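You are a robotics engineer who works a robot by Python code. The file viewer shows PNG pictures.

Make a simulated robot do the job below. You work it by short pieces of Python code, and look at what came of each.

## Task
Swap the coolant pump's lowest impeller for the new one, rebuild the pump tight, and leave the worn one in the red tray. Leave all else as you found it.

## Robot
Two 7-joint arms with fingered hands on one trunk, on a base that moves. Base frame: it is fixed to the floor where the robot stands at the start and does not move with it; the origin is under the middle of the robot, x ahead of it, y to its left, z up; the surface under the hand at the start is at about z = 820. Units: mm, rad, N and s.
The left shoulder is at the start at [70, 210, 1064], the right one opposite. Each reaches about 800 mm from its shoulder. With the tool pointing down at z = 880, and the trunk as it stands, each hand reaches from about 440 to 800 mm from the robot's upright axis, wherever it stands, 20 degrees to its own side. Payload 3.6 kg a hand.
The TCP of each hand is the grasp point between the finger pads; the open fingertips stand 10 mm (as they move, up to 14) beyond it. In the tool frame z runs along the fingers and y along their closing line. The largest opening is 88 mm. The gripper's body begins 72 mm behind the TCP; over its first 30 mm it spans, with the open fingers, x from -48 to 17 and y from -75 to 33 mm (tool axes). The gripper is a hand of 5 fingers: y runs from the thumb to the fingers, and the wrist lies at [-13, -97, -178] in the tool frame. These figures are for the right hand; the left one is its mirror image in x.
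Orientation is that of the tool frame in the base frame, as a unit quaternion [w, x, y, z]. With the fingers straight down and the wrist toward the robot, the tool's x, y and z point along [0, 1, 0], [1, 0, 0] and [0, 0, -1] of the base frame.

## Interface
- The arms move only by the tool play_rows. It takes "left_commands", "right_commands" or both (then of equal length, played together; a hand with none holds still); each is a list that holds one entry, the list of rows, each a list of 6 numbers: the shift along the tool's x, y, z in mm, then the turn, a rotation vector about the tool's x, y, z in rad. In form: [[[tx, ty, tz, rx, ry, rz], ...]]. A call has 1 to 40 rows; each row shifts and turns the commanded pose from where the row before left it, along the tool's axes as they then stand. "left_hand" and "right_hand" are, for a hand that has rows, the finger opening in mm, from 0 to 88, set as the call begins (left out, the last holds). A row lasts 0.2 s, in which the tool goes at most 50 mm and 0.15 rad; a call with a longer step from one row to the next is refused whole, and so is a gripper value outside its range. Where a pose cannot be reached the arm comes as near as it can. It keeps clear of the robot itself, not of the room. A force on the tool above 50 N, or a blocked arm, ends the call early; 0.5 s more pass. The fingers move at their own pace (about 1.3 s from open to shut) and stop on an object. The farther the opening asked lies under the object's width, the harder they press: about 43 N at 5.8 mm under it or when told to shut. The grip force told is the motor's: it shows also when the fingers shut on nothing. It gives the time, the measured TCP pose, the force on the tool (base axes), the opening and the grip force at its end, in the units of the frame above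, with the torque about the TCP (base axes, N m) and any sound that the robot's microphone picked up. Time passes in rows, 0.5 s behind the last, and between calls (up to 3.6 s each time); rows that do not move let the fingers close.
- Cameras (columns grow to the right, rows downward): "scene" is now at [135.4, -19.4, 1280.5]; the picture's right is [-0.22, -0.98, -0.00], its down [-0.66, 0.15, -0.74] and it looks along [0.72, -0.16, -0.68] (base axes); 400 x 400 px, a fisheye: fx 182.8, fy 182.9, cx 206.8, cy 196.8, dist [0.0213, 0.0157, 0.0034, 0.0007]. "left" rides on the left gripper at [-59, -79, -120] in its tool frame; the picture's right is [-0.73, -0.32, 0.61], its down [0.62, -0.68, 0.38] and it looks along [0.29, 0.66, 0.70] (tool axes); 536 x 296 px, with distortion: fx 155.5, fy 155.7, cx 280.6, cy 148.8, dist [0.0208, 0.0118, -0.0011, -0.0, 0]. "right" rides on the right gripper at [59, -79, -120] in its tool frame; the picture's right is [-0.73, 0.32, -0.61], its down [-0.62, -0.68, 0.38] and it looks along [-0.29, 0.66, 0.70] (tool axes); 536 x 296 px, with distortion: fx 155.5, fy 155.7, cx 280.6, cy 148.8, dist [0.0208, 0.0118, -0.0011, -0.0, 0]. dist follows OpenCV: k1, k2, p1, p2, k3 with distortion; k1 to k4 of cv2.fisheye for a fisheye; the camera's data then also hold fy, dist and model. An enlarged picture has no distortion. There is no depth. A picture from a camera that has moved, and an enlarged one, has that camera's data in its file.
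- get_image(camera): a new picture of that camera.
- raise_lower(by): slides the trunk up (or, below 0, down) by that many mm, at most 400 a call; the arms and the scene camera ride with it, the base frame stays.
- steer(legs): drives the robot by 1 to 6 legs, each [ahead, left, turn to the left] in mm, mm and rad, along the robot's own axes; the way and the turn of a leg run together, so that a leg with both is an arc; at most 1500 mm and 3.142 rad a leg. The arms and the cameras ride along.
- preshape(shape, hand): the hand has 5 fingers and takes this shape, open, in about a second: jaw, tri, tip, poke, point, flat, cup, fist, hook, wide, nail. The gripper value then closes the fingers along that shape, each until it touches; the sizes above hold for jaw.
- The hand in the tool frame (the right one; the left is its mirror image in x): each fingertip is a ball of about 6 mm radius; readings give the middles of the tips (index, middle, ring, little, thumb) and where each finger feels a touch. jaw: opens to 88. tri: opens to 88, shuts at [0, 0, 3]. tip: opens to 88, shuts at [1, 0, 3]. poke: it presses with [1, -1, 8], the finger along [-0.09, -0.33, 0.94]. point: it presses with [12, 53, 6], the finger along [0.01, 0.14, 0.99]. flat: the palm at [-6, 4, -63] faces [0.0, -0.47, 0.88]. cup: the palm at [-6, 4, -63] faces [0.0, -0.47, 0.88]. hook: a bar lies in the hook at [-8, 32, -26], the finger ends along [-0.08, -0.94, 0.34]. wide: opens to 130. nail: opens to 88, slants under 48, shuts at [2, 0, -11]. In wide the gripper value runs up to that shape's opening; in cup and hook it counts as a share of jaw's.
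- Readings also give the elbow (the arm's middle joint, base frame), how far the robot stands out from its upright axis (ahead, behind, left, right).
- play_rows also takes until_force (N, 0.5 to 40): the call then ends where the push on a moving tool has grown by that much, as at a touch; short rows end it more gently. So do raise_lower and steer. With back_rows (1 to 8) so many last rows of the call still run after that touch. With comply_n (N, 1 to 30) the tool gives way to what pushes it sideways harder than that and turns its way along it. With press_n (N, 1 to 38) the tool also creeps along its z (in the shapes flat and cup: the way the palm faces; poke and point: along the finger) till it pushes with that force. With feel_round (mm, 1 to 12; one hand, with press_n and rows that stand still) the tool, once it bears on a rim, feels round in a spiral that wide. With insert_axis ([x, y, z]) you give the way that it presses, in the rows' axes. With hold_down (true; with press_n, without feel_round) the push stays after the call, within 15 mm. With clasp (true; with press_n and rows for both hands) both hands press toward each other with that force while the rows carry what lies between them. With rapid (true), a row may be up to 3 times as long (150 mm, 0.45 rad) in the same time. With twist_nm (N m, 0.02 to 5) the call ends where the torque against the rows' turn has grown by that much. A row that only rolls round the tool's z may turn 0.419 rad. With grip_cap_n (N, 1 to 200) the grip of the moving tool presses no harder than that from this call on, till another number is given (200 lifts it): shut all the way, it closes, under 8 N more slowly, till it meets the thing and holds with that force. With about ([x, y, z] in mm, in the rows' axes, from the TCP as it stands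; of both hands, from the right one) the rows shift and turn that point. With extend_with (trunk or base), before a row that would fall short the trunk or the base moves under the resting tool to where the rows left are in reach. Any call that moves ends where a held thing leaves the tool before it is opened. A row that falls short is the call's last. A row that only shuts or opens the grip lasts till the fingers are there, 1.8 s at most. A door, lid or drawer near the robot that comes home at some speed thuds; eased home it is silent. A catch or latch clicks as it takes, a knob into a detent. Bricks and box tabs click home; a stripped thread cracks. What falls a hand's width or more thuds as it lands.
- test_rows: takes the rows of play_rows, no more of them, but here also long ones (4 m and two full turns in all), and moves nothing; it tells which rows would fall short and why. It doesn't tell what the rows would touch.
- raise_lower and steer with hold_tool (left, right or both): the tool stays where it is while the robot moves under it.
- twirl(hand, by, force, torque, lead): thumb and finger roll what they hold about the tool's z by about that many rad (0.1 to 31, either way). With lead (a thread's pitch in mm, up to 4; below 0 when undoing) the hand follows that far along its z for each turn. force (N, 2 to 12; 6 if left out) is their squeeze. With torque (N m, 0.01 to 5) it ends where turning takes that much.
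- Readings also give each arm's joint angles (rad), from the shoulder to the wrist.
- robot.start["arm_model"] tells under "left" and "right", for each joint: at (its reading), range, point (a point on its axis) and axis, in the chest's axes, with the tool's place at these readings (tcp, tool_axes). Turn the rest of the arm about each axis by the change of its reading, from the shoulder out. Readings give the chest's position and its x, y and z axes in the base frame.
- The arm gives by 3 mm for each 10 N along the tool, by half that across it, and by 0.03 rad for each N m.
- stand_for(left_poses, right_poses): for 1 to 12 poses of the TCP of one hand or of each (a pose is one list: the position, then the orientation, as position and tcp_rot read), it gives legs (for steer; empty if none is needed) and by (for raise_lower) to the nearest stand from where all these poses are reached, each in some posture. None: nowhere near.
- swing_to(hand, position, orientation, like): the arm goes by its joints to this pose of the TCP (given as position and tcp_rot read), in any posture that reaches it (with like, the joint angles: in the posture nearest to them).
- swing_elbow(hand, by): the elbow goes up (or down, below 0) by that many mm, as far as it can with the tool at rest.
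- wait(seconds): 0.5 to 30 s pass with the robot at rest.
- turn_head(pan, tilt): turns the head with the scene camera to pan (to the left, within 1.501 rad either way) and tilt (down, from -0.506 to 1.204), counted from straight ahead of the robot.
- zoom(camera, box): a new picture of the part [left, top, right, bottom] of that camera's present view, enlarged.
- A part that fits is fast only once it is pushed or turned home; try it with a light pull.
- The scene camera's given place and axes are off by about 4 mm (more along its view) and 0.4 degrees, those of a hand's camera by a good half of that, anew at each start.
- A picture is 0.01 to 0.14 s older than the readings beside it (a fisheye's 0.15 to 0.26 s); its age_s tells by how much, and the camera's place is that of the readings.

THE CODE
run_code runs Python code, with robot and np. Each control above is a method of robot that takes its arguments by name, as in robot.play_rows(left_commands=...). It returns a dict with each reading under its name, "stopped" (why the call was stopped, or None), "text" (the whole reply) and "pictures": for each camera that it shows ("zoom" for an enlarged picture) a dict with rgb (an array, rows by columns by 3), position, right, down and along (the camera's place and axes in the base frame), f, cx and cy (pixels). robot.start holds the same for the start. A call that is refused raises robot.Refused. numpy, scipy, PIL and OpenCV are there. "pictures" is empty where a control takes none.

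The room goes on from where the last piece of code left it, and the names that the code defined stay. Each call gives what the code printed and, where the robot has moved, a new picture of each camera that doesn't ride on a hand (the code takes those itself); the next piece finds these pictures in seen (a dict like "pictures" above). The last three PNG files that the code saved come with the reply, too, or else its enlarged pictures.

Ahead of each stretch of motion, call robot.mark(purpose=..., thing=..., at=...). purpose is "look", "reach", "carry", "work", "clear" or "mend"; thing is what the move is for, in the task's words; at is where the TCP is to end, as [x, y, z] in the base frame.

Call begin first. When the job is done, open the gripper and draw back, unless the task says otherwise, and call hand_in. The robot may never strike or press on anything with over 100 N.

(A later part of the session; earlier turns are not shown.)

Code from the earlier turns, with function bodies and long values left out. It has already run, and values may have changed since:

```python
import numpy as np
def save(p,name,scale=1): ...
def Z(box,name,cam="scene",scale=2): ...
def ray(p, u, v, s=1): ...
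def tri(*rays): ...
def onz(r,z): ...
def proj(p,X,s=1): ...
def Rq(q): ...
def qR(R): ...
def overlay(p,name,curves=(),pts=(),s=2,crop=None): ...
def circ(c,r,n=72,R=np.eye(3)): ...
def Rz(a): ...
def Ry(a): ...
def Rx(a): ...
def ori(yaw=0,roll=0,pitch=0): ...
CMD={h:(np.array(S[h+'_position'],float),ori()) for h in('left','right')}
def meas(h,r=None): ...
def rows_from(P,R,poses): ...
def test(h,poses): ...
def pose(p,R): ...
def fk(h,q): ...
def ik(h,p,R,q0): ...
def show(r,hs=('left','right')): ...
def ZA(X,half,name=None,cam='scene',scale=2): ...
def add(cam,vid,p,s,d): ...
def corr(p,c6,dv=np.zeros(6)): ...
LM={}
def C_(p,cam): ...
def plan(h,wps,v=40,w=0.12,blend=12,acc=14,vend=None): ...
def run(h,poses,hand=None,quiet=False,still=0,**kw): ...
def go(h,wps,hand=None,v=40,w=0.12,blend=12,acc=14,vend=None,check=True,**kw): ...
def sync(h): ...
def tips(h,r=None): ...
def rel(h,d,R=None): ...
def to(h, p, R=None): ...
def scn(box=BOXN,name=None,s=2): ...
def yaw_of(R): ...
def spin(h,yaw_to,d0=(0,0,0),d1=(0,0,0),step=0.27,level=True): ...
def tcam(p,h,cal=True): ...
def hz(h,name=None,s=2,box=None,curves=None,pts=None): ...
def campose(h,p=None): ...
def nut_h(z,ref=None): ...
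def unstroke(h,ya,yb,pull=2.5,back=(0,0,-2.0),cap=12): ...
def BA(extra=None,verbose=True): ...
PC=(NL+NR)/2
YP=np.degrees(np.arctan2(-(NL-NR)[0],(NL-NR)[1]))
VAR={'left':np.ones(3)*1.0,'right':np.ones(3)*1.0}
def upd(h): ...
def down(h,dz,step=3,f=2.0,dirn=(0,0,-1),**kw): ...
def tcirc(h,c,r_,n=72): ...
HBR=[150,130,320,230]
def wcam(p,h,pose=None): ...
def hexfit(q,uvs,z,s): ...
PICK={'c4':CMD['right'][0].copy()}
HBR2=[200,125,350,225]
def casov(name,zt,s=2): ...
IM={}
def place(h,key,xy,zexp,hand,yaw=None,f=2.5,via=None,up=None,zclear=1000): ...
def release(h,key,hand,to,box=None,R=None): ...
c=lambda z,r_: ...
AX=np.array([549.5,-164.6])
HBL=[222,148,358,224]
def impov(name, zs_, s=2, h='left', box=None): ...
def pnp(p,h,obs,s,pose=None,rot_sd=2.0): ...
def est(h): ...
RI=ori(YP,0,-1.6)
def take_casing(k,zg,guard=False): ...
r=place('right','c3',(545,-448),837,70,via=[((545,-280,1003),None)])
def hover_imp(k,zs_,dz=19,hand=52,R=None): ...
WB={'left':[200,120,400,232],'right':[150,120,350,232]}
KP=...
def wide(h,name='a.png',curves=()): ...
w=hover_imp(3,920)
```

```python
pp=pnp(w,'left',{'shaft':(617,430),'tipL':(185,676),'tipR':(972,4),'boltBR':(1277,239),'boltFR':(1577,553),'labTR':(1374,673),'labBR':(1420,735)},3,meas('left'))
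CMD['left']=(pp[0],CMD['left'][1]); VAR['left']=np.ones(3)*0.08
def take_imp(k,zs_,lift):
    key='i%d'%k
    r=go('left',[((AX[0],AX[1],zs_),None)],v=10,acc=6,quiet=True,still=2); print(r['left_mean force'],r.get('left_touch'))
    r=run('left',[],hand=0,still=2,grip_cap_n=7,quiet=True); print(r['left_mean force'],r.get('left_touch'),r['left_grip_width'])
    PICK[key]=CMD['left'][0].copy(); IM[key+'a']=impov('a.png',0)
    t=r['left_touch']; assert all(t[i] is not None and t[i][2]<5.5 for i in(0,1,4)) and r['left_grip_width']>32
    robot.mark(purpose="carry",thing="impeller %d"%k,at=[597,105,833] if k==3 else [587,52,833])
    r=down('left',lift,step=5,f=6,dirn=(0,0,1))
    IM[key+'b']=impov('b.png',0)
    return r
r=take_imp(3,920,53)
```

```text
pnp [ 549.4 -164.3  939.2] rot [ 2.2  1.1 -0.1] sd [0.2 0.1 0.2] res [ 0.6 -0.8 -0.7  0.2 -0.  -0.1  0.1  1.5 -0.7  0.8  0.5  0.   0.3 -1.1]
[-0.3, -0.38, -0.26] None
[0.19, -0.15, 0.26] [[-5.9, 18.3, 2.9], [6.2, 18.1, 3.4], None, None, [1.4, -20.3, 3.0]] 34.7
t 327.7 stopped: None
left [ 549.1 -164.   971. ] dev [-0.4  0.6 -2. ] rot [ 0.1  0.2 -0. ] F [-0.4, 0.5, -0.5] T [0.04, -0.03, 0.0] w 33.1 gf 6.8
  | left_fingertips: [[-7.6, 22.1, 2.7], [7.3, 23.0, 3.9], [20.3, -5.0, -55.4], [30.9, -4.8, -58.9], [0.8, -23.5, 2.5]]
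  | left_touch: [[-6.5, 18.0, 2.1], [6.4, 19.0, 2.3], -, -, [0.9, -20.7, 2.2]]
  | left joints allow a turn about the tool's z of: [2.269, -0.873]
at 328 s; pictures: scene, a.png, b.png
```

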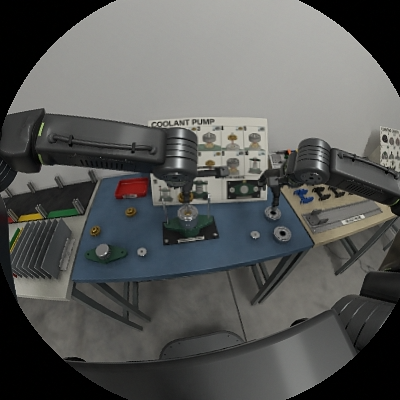

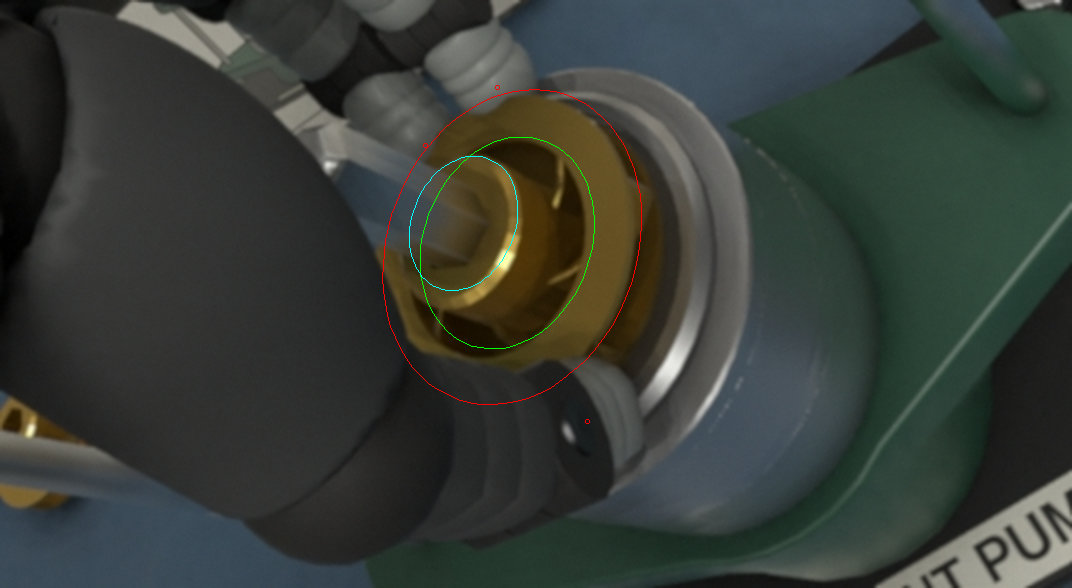

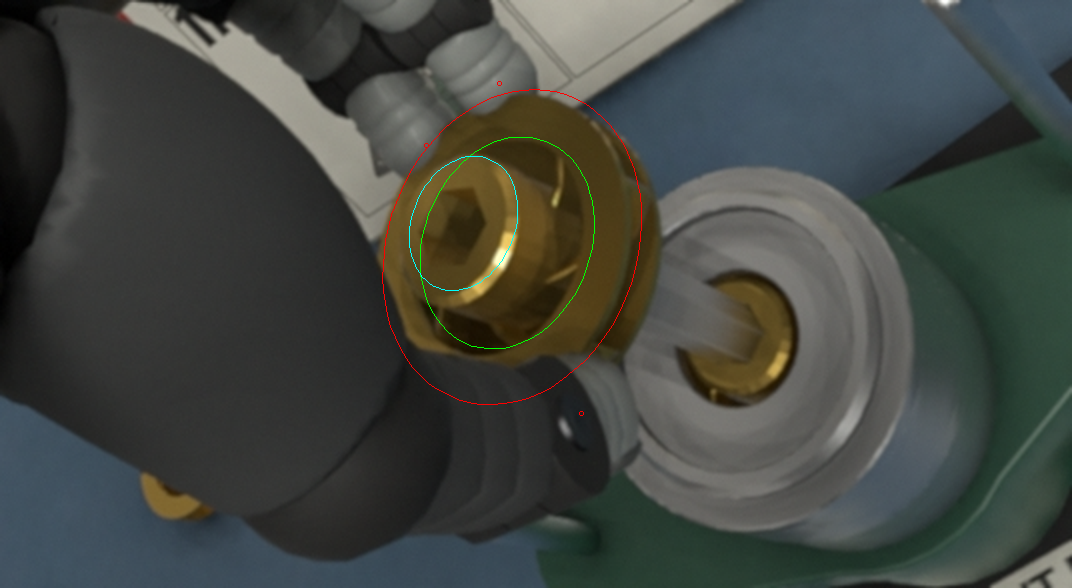

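```python
r=place('left','i3',(597,103),833.8,52,f=2.0,zclear=990,via=[((565,-50,996),None)])
assert r['stopped']
IM['i3d']=release('left','impeller 3',52,(580,70,940),HBL)
r=take_casing(2,903)
assert sum(t is not None for t in r['right_touch'])==3 and r['right_grip_width']>46
zp=ZA((PC[0],PC[1],930),30,'c.png')
robot.mark(purpose="carry",thing="casing 2",at=[548,-378,837])
r=down('right',24,step=5,f=8,dirn=(0,0,1))
IM['c2b']=casov('b.png',-6)
```

```text
t 332.9 stopped: stopped in row 6 (left hand): the force on the tool changed by as much as was asked; the commanded pose now lies on the row's line, as far along as the tool got
left [595.6 101.9 832.3] dev [0. 0. 0.] rot [0. 0. 0.] F [0.0, 0.9, -0.3] T [0.01, -0.01, 0.0] w 34.3 gf 7.3
  | left_fingertips: [[-7.4, 20.8, 2.6], [7.4, 21.4, 3.8], [20.3, -5.0, -55.4], [31.1, -4.2, -59.9], [0.8, -23.5, 2.5]]
  | left_touch: [[-6.6, 16.2, 3.5], [7.1, 18.1, 3.1], -, -, [0.6, -19.9, 2.4]]
  | left joints allow a turn about the tool's z of: [0.524, -1.745]
  | stopped in row 6 (left hand): the force on the tool changed by as much as was asked; the commanded pose now lies on the row's line, as far along as the tool got
i3 (array([597. , 102.9, 834.3]), np.float64(-2.261574045055206))
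[ 0.2 -2.6  2.1]
[ 1.1 -1.1  0.2] [0.1, 0.6, -0.8]
[[7.2, 27.1, 3.0], [-6.3, 26.8, 2.3], None, None, [1.3, -29.2, 2.1]] [-1.0, -0.2, -0.9]
t 343.7 stopped: None
right [ 550.9 -165.4  924.6] dev [ 1.1 -0.5 -2.5] rot [ 0.1  0.1 -0.2] F [0.4, -0.4, -1.4] T [-0.05, -0.02, 0.02] w 49.7 gf 13.7
  | right_fingertips: [[8.2, 30.6, 2.4], [-6.9, 31.8, 3.2], [-20.8, -3.7, -55.3], [-30.4, -3.3, -59.8], [0.1, -33.7, 3.7]]
  | right_touch: [[6.6, 27.6, 3.5], [-4.7, 27.6, 3.0], -, -, [1.5, -28.7, 2.0]]
  | right joints allow a turn about the tool's z of: [1.571, -2.443]
at 344 s; pictures: scene, a.png, c.png, b.png
```

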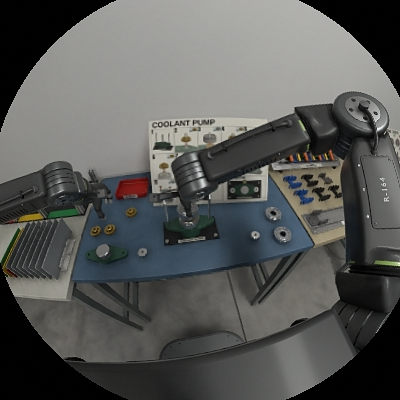

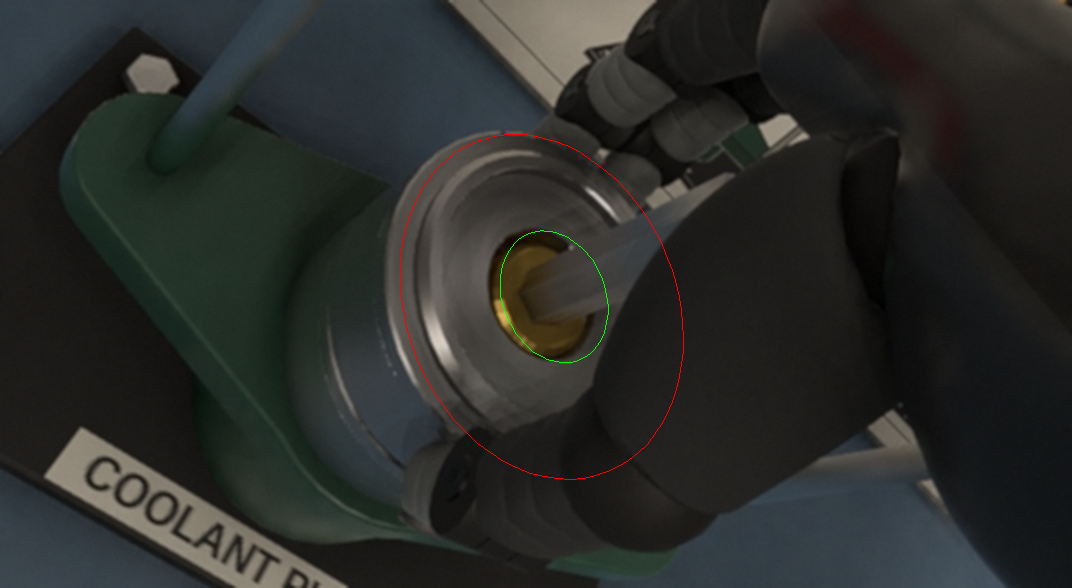

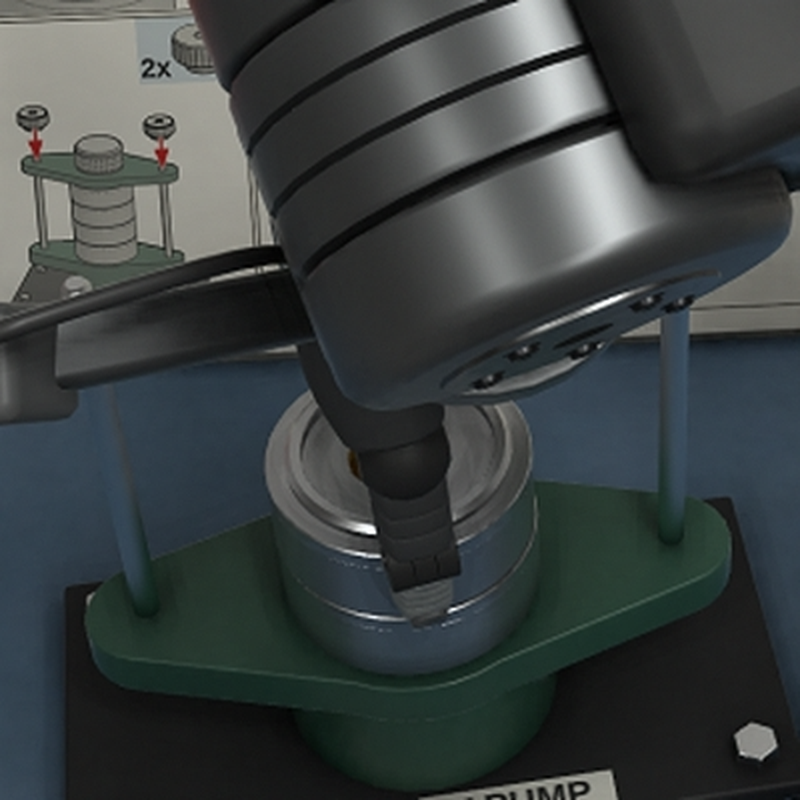

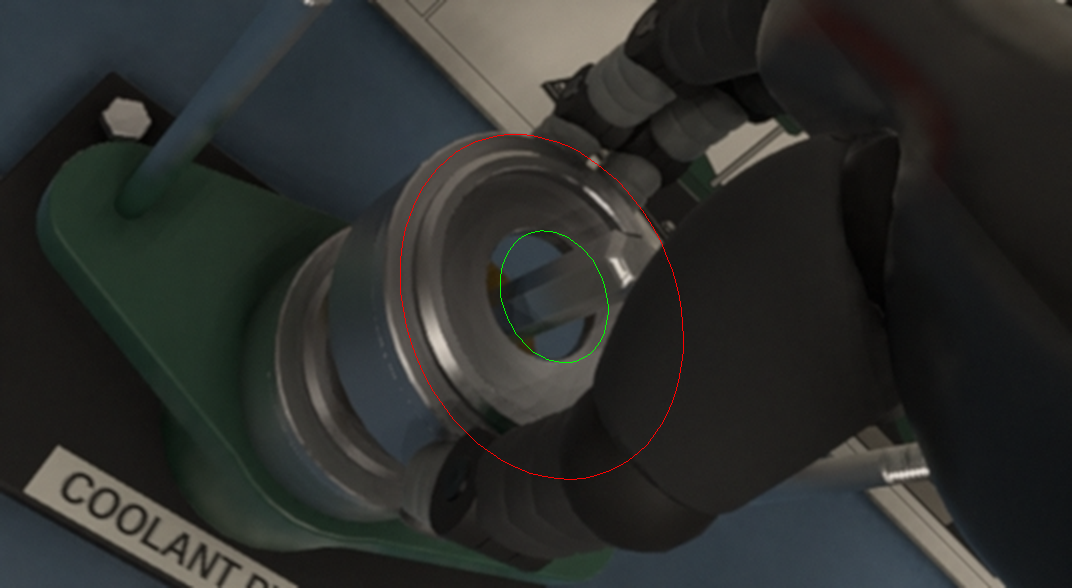

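```python
r=place('right','c2',(550,-377),837,70,via=[((548,-270,1003),None)])
assert r['stopped']
IM['c2d']=release('right','casing 2',70,(520,-350,950),HBR2)
w=hover_imp(2,900,dz=19)
```

```text
t 349.1 stopped: stopped in row 6 (right hand): the force on the tool changed by as much as was asked; the commanded pose now lies on the row's line, as far along as the tool got
right [ 551.1 -376.7  835. ] dev [0. 0. 0.] rot [0. 0. 0.] F [-0.3, 0.3, -0.3] T [-0.03, -0.04, 0.02] w 49.6 gf 14.1
  | right_fingertips: [[8.2, 30.6, 2.4], [-6.4, 30.5, 2.9], [-20.8, -3.7, -55.3], [-30.4, -3.3, -59.8], [0.1, -33.7, 3.7]]
  | right_touch: [[6.5, 28.4, 3.8], [-6.4, 27.4, 2.9], -, -, [1.2, -28.8, 2.2]]
  | right joints allow a turn about the tool's z of: [1.571, -2.443]
  | stopped in row 6 (right hand): the force on the tool changed by as much as was asked; the commanded pose now lies on the row's line, as far along as the tool got
c2 (array([ 550.4, -376.7,  836.6]), np.float64(-2.261574045055206))
[-1.1 -0.6  0.2] [ 549.2 -164.7  919.1]
{'shaft': (491, 373), 'tipL': (19, 646), 'tipR': (859, -123), 'boltBR': (1243, 202), 'labTR': (1341, 657), 'labBR': (1388, 721), 'boltFR': (1555, 528)}
at 356 s; pictures: scene, a.png
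```

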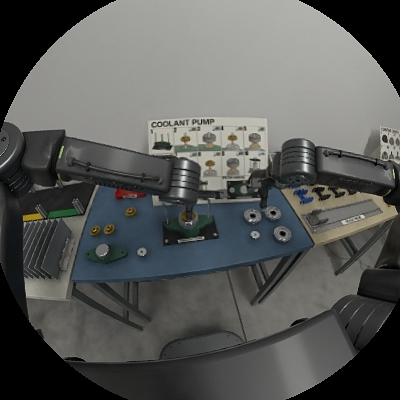

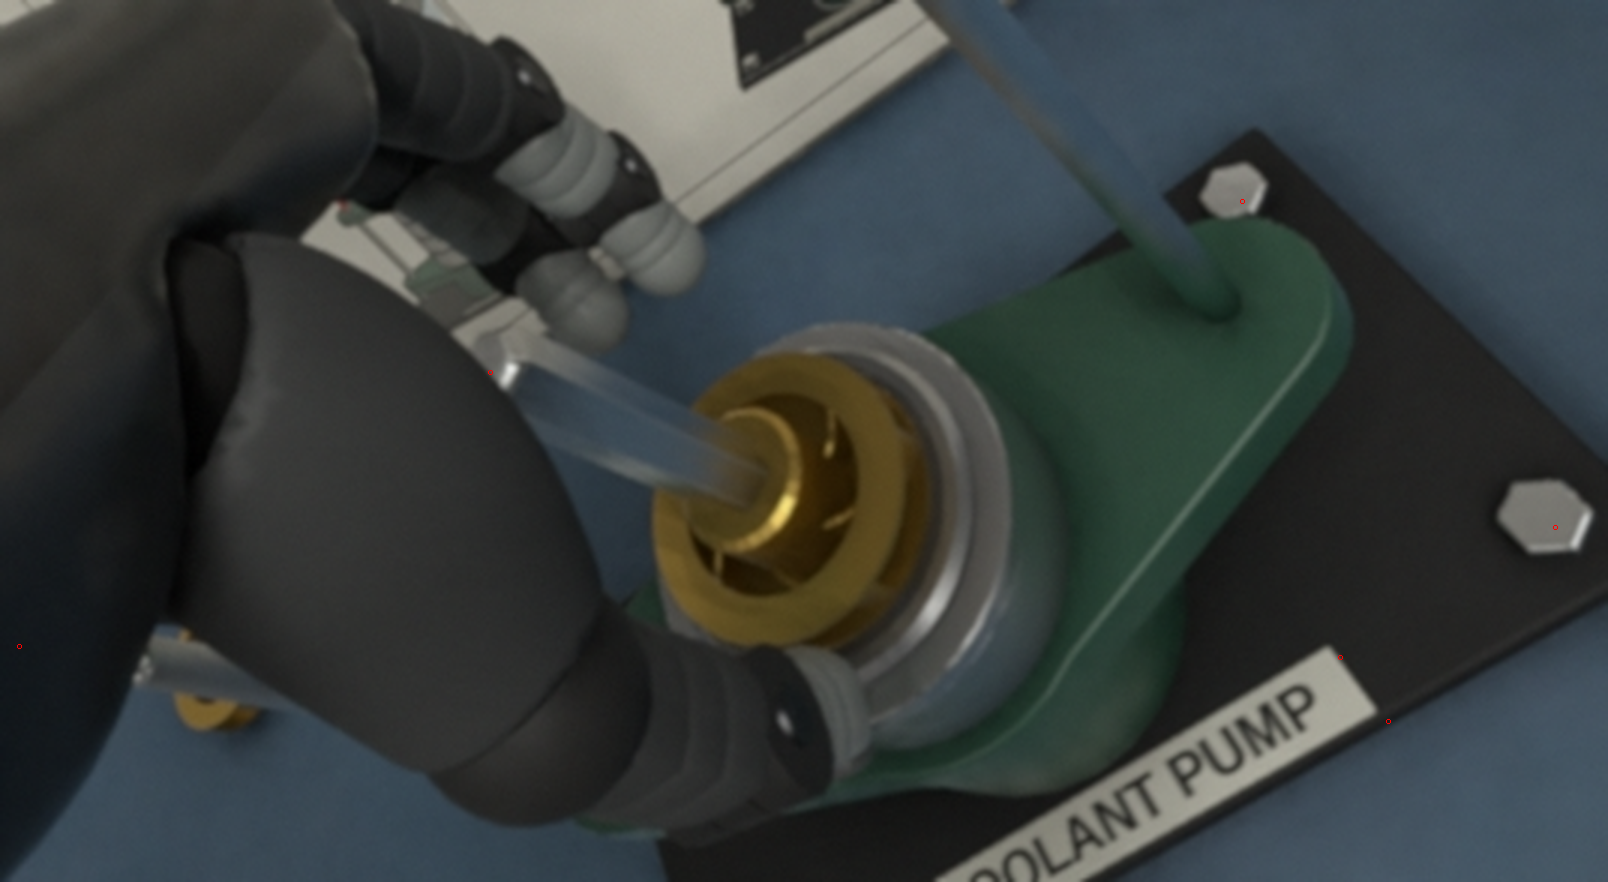

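```python
pp=pnp(w,'left',{'shaft':(480,367),'boltBR':(1232,189),'boltFR':(1544,515),'labTR':(1329,646),'labBR':(1377,712),(AX[0],AX[1],900.):(779.5,497)},3,meas('left'))
print(CMD['left'][0],meas('left')[0],campose('left')[0])
```

```text
pnp [ 548.1 -165.1  918.6] rot [ 0.3  1.7 -0.7] sd [0.2 0.2 0.3] res [ 1.3  0.3  1.1  2.1 -0.2  0.6  1.2 -0.1  0.8 -1.6 -4.2 -1. ]
[ 549.2 -164.7  919.1] [ 547.  -165.5  917.7] [ 548.5 -165.3  916.5]
at 356 s; pictures: none, as the robot has not moved
```

```python
CMD['left']=(np.array([548.3,-164.9,918.7]),CMD['left'][1]); VAR['left']=np.ones(3)*0.1
r=take_imp(2,900,72)
```

```text
[0.31, 0.3, -0.6] None
[0.04, 0.07, -0.1] [[-6.2, 18.2, 2.8], [6.8, 18.5, 2.6], None, None, [1.5, -19.6, 1.6]] 35.3
t 363.0 stopped: None
left [ 547.4 -165.9  970.5] dev [-2.1 -1.3 -1.5] rot [ 0.2  0.3 -0. ] F [0.1, 0.6, -0.8] T [-0.02, 0.0, -0.02] w 34.9 gf 6.6
  | left_fingertips: [[-8.0, 22.4, 3.4], [7.2, 22.5, 2.8], [21.5, -3.8, -54.3], [31.6, -4.2, -59.1], [-1.0, -24.2, 2.2]]
  | left_touch: [[-7.2, 17.5, 3.6], [5.4, 19.0, 2.3], -, -, [0.0, -19.7, 1.5]]
  | left joints allow a turn about the tool's z of: [2.269, -0.873]
at 363 s; pictures: scene, a.png, b.png
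```

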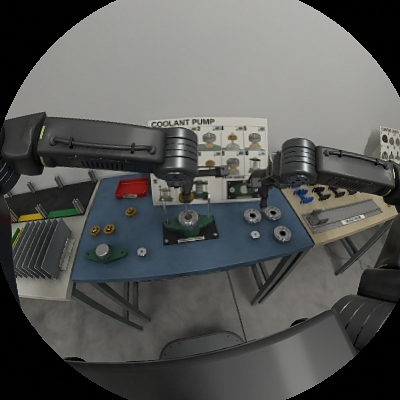

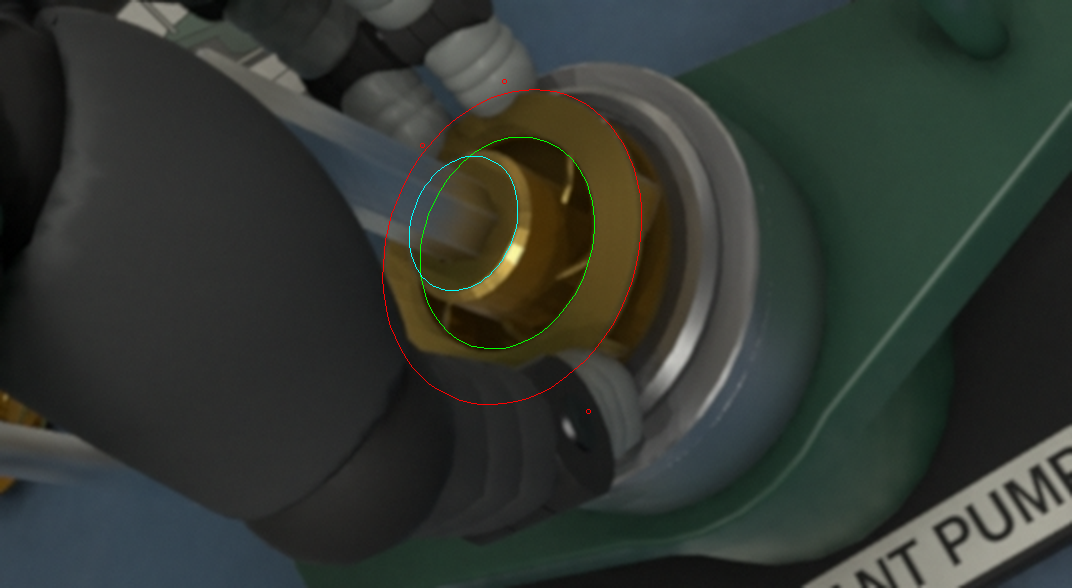

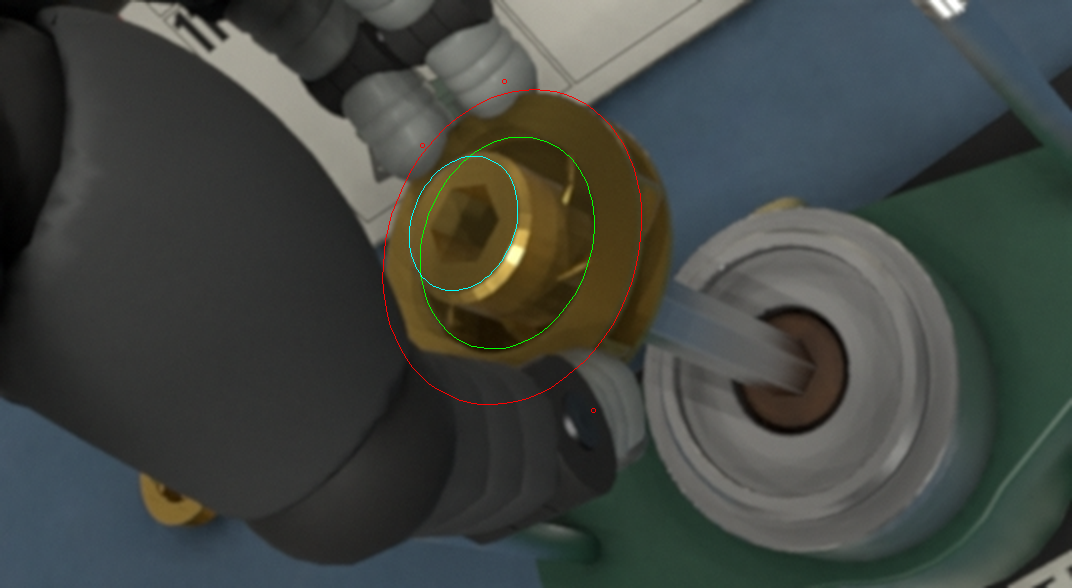

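```python
r=place('left','i2',(583,45),833.8,52,f=2.0,zclear=990,via=[((562,-60,996),None)])
assert r['stopped']
IM['i2d']=release('left','impeller 2',52,(575,40,940),HBL)
robot.mark(purpose="reach",thing="casing 1",at=[AX[0],AX[1],885])
P=CMD['right'][0]
r=go('right',[((P[0]+10,P[1]+30,1000),None),((AX[0],AX[1]-12,1008),ori(YP)),((AX[0],AX[1],965),ori(YP)),((AX[0],AX[1],903),ori(YP))],hand=74,blend=22,quiet=True); print(upd('right'))
w=wide('right',curves=[circ([*AX,889],28.5)])
```

```text
t 367.3 stopped: stopped in row 5 (left hand): the force on the tool changed by as much as was asked; the commanded pose now lies on the row's line, as far along as the tool got
left [581.   46.6 832.4] dev [0. 0. 0.] rot [0. 0. 0.] F [0.3, -0.6, -0.8] T [0.01, -0.02, -0.02] w 34.9 gf 6.8
  | left_fingertips: [[-8.0, 22.4, 3.4], [7.2, 22.5, 2.8], [21.5, -3.8, -54.3], [31.6, -4.2, -59.1], [-1.0, -24.2, 2.2]]
  | left_touch: [[-7.3, 18.8, 2.9], [6.2, 18.9, 3.2], -, -, [0.1, -20.0, 1.8]]
  | left joints allow a turn about the tool's z of: [0.698, -1.92]
  | stopped in row 5 (left hand): the force on the tool changed by as much as was asked; the commanded pose now lies on the row's line, as far along as the tool got
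i2 (array([582.9,  45.5, 834. ]), np.float64(-2.261574045055206))
[1.8 0.6 0.2]
{'shaft': (1305, 317), 'tipL': (921, -249), 'tipR': (1809, 619), 'boltBL': (489, 141), 'labTL': (392, 615), 'labBL': (343, 679), 'boltFL': (167, 474)}
at 374 s; pictures: scene, a.png
```

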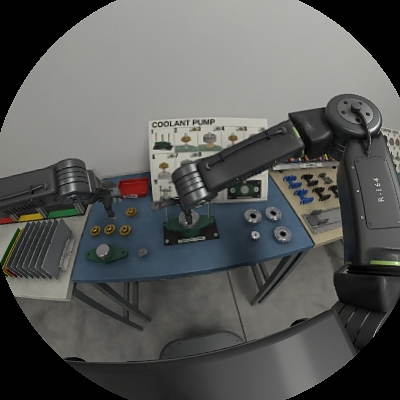

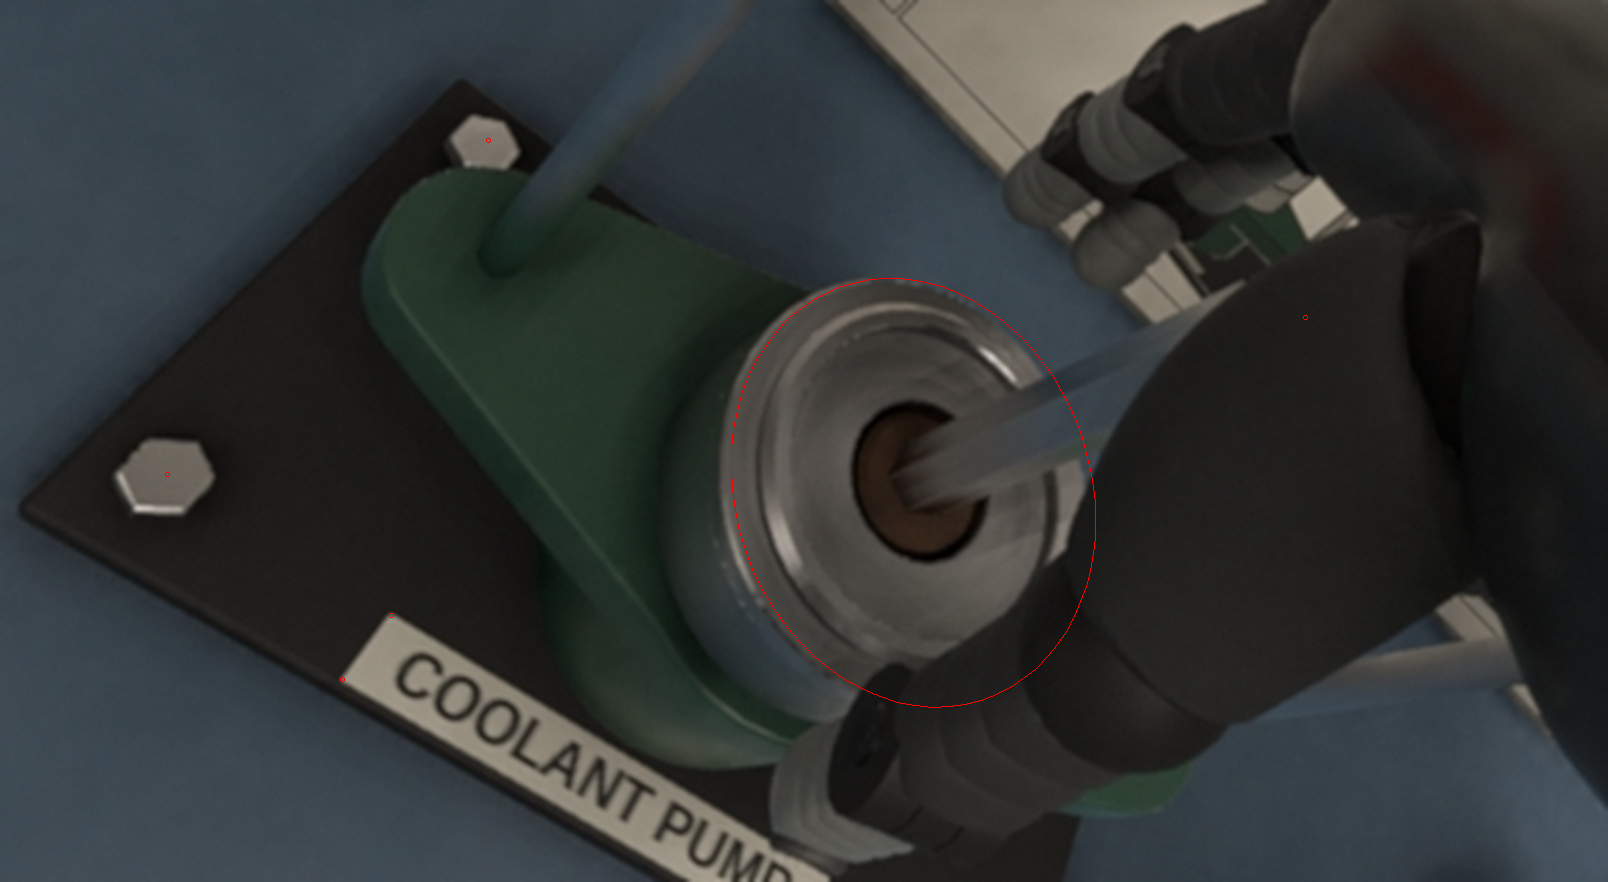

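```python
P=CMD['right'][0]
r=run('right',[(np.array([AX[0],AX[1],898.]),CMD['right'][1])],quiet=True) if False else None
CMD0=CMD['right']
d=np.array([AX[0],AX[1],879.5])-P
r=down('right',np.linalg.norm(d),step=2.5,f=2.0,dirn=d/np.linalg.norm(d))
print(CMD['right'][0])
w=wide('right',curves=[circ([*AX,889],28.5)])
```

```text
t 376.7 stopped: stopped in row 10 (right hand): the force on the tool changed by as much as was asked; the commanded pose now lies on the row's line, as far along as the tool got
right [ 549.8 -164.4  881.4] dev [0. 0. 0.] rot [0. 0. 0.] F [0.2, 1.0, 0.1] T [-0.01, 0.05, 0.01] w 73.9 gf 0.1
  | right_fingertips: [[7.8, 43.0, 3.5], [-7.3, 42.6, 3.8], [-20.9, -6.0, -46.1], [-29.9, -7.3, -52.0], [0.1, -44.3, 1.7]]
  | right joints allow a turn about the tool's z of: [1.571, -0.873]
  | stopped in row 10 (right hand): the force on the tool changed by as much as was asked; the commanded pose now lies on the row's line, as far along as the tool got
[ 549.6 -164.6  882.6]
{'shaft': (1489, 233), 'tipL': (1100, -469), 'tipR': (2045, 578), 'boltBL': (528, 82), 'labTL': (431, 586), 'labBL': (379, 655), 'boltFL': (188, 429)}
at 377 s; pictures: scene, a.png
```

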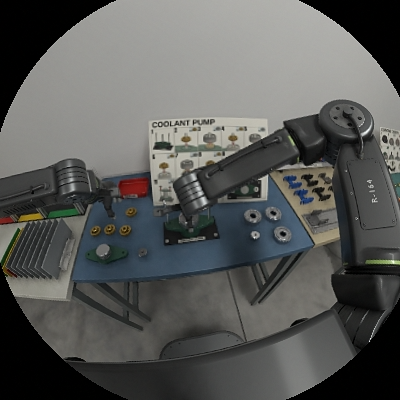

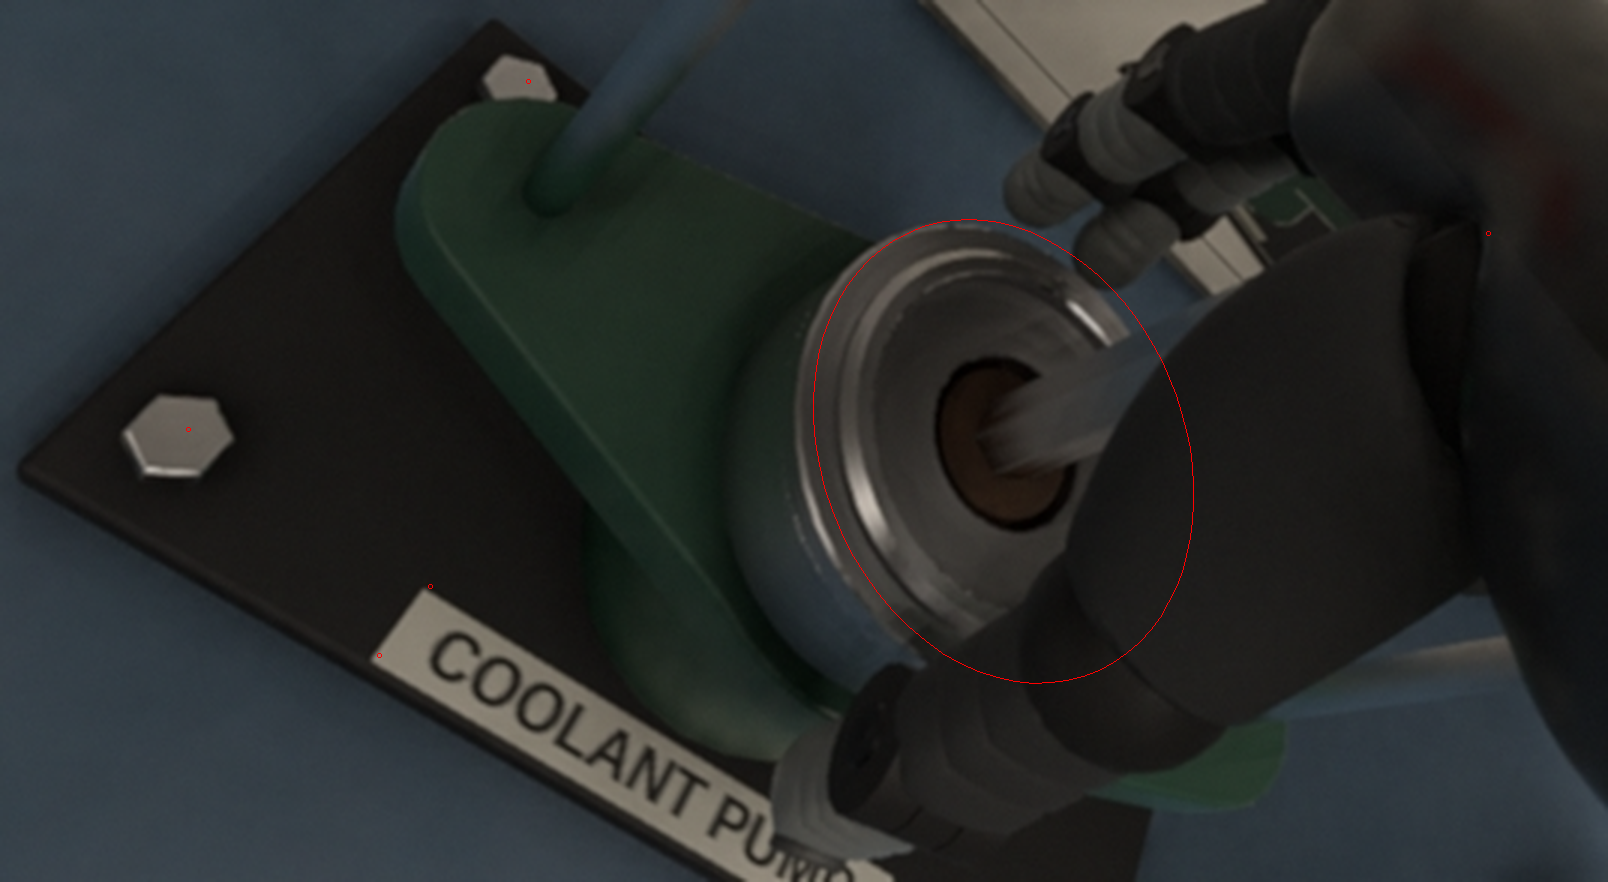

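```python
pp=pnp(w,'right',{'boltBL':(518,83),'boltFL':(178,435),'labTL':(424,589),'labBL':(371,659),(AX[0],AX[1],889.):(1009,443)},3,meas('right'))
P,R=CMD['right']
r=run('right',[(P+[0,0,1.2],R)],hand=0,still=1,grip_cap_n=14,quiet=True)
if sum(t is not None for t in r.get('right_touch',[None]))<3 or r['right_finger_force']<10: r=run('right',[],still=3,quiet=True)
print(r['right_touch'],r['right_force'],r['right_finger_force'],r['right_grip_width'])
PICK['c1']=CMD['right'][0].copy()
IM['c1a']=casov('a.png',-6)
assert sum(t is not None for t in r['right_touch'])==3 and r['right_grip_width']>46
robot.mark(purpose="carry",thing="casing 1",at=[552,-305,837])
r=down('right',24,step=5,f=8,dirn=(0,0,1))
IM['c1b']=casov('b.png',-6)
```

```text
pnp [ 550.1 -165.3  884.1] rot [-1.1  1.7 -0.1] sd [0.2 0.1 0.4] res [ 0.7  1.4  0.4 -0.1 -1.2  0.7 -0.5  0.   0.6 -1.7]
[[6.8, 27.1, 2.7], [-7.5, 26.4, 3.3], None, None, [1.7, -28.8, 2.1]] [-0.1, 0.4, 0.4] 14.1 49.7
t 380.2 stopped: None
right [ 551.8 -166.   905.7] dev [ 2.2 -1.4 -2.1] rot [ 0.1  0.1 -0.2] F [0.4, -0.2, -2.5] T [0.02, -0.01, 0.04] w 49.7 gf 13.3
  | right_fingertips: [[7.1, 30.3, 2.6], [-8.6, 30.2, 2.9], [-20.7, -5.2, -53.5], [-30.5, -6.2, -59.2], [-0.8, -33.2, 2.9]]
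  | right_touch: [[7.3, 27.4, 2.5], [-7.3, 26.7, 2.9], -, -, [0.5, -28.2, 2.2]]
  | right joints allow a turn about the tool's z of: [1.571, -2.618]
at 380 s; pictures: scene, a.png, b.png
```

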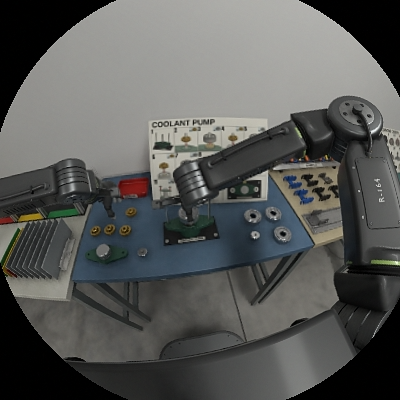

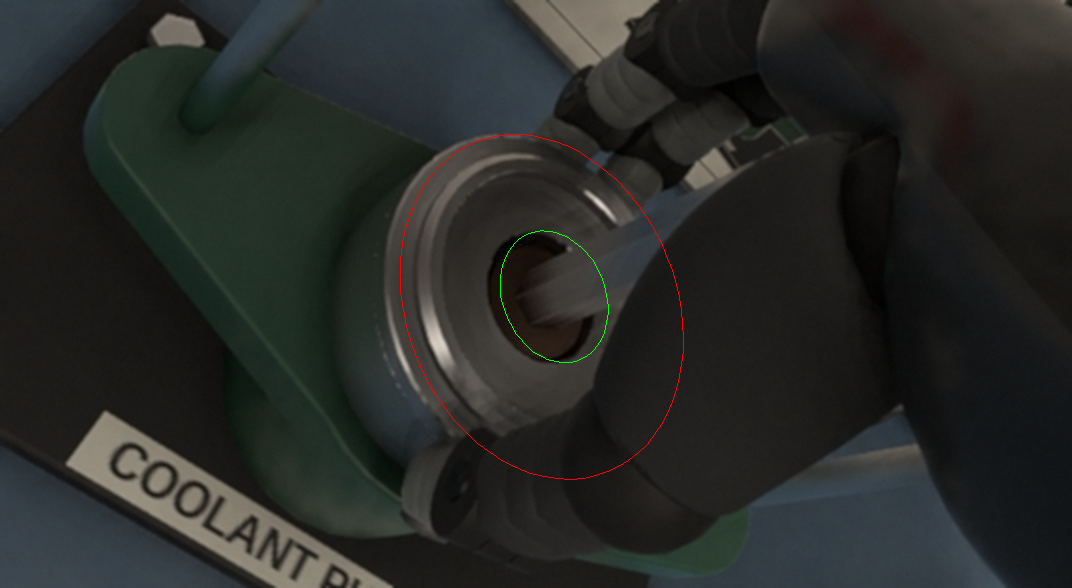

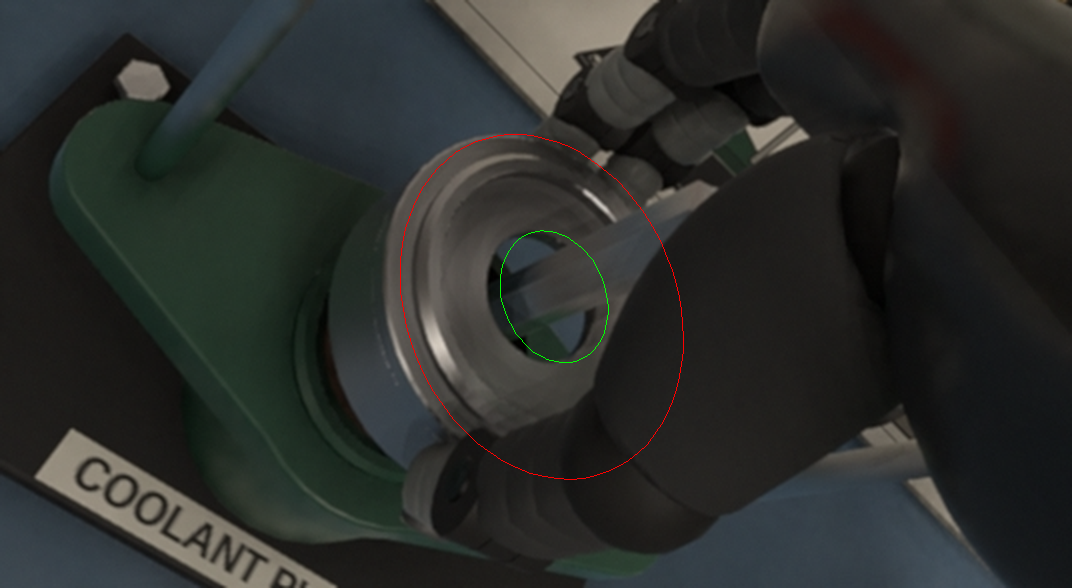

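```python
r=place('right','c1',(553,-304),837.5,70,via=[((550,-262,1003),None)])
assert r['stopped']
IM['c1d']=release('right','casing 1',70,(530,-355,950),HBR2)
zp=ZA((AX[0],AX[1],885),16)
c=lambda z,r_: circ([AX[0],AX[1],z],r_)
overlay(C_(zp,'scene'),'b.png',[c(888.5,8.3),c(880,20),c(872,23)[15:57]],s=3)
```

```text
t 384.7 stopped: stopped in row 6 (right hand): the force on the tool changed by as much as was asked; the commanded pose now lies on the row's line, as far along as the tool got
right [ 552.6 -305.2  835.6] dev [0. 0. 0.] rot [0. 0. 0.] F [-0.8, -0.5, -0.5] T [0.02, -0.01, 0.01] w 49.6 gf 13.7
  | right_fingertips: [[7.1, 30.3, 2.6], [-8.6, 30.2, 2.9], [-20.9, -4.0, -55.1], [-30.8, -4.8, -59.1], [-0.8, -33.2, 2.9]]
  | right_touch: [[6.7, 26.6, 2.7], [-7.0, 26.1, 2.6], -, -, [-0.4, -28.6, 2.7]]
  | right joints allow a turn about the tool's z of: [1.745, -0.698]
  | stopped in row 6 (right hand): the force on the tool changed by as much as was asked; the commanded pose now lies on the row's line, as far along as the tool got
c1 (array([ 552.9, -304.6,  837.1]), np.float64(-2.261574045055206))
at 388 s; pictures: scene, b.png
```

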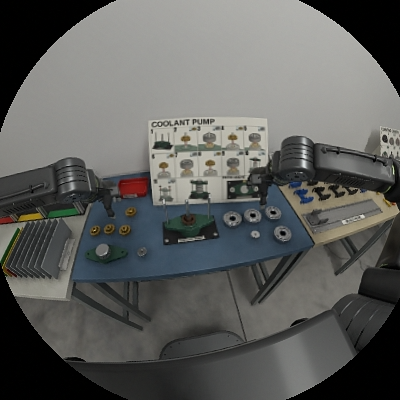

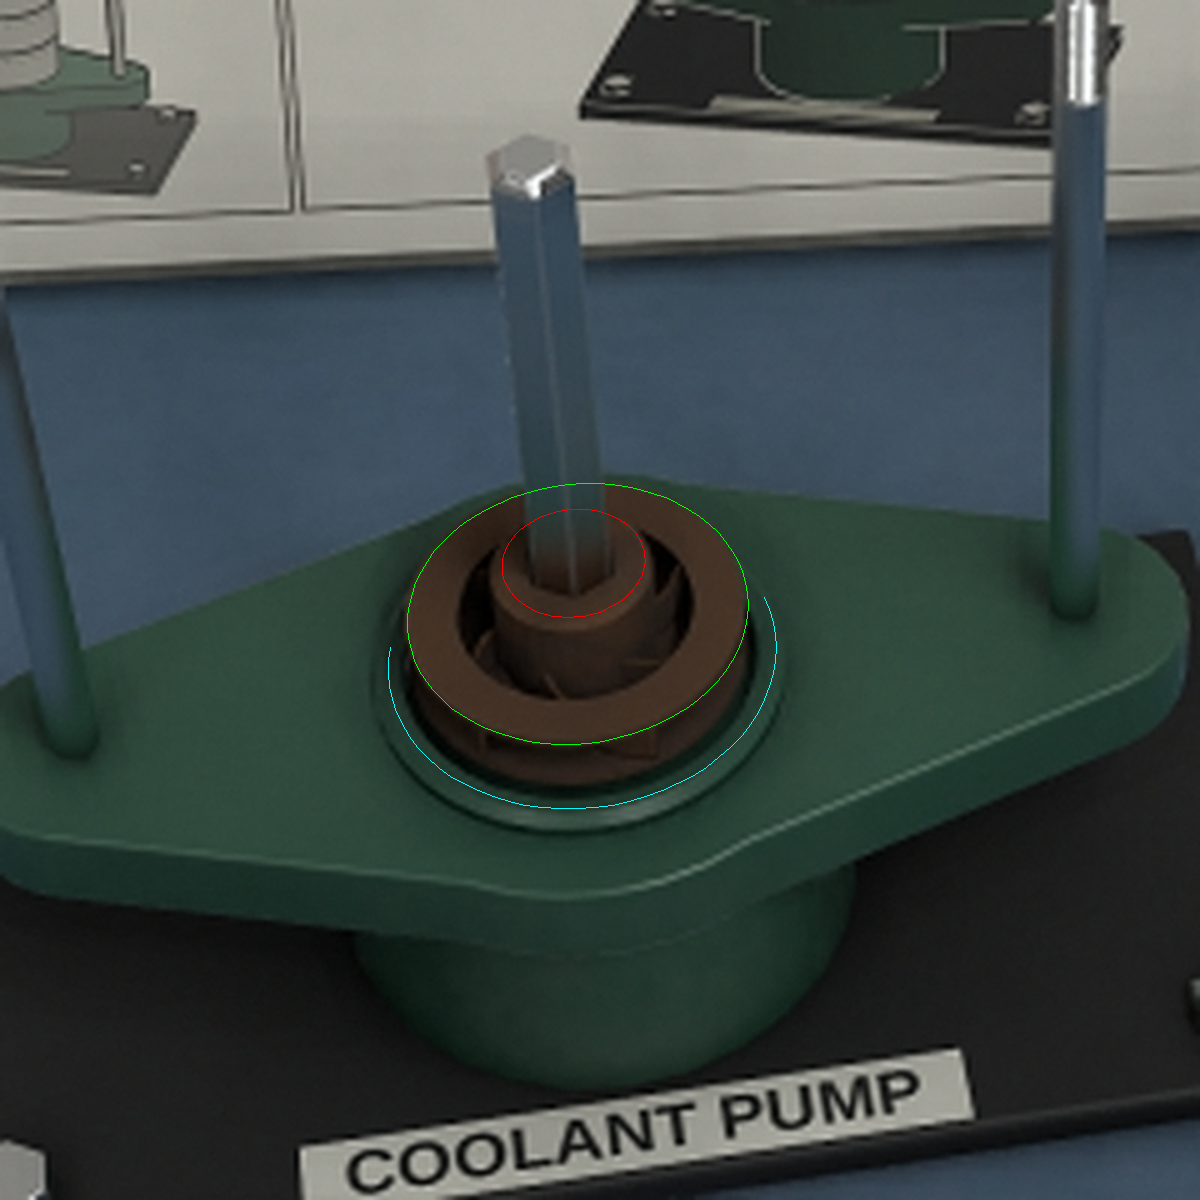

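```python
RW=ori(YP,0,-0.8)
robot.mark(purpose="reach",thing="worn impeller",at=[AX[0]+5.5,AX[1],880])
P=CMD['left'][0]; TW=np.array([AX[0]+5.5,AX[1]-0.2])
r=go('left',[((P[0]-10,P[1]-50,1000),None),((TW[0],TW[1]+12,1006),RW),((TW[0],TW[1],962),RW),((TW[0],TW[1],899),RW)],hand=58,blend=22); print(upd('left'),CMD['left'][0])
w=wide('left',curves=[circ([*AX,880],20)])
```

```text
t 390.9 stopped: None
left [ 553.6 -168.   897.9] dev [-1.4 -3.2 -1.1] rot [ 0.   0.2 -0. ] F [-0.1, -0.7, -0.1] T [0.03, 0.03, -0.01] w 56.4 gf 0.0
  | left_fingertips: [[-7.5, 34.4, 3.5], [7.2, 35.4, 3.4], [20.4, -6.1, -46.3], [30.1, -7.3, -51.7], [0.1, -35.4, 1.9]]
  | left joints allow a turn about the tool's z of: [2.443, -1.047]
[-0.6 -2.4 -0. ] [ 554.9 -165.4  899. ]
{'shaft': (345, 357), 'tipL': (-189, 675), 'tipR': (745, -248), 'boltBR': (1221, 169), 'labTR': (1326, 666), 'labBR': (1379, 738), 'boltFR': (1563, 524)}
at 391 s; pictures: scene, a.png
```

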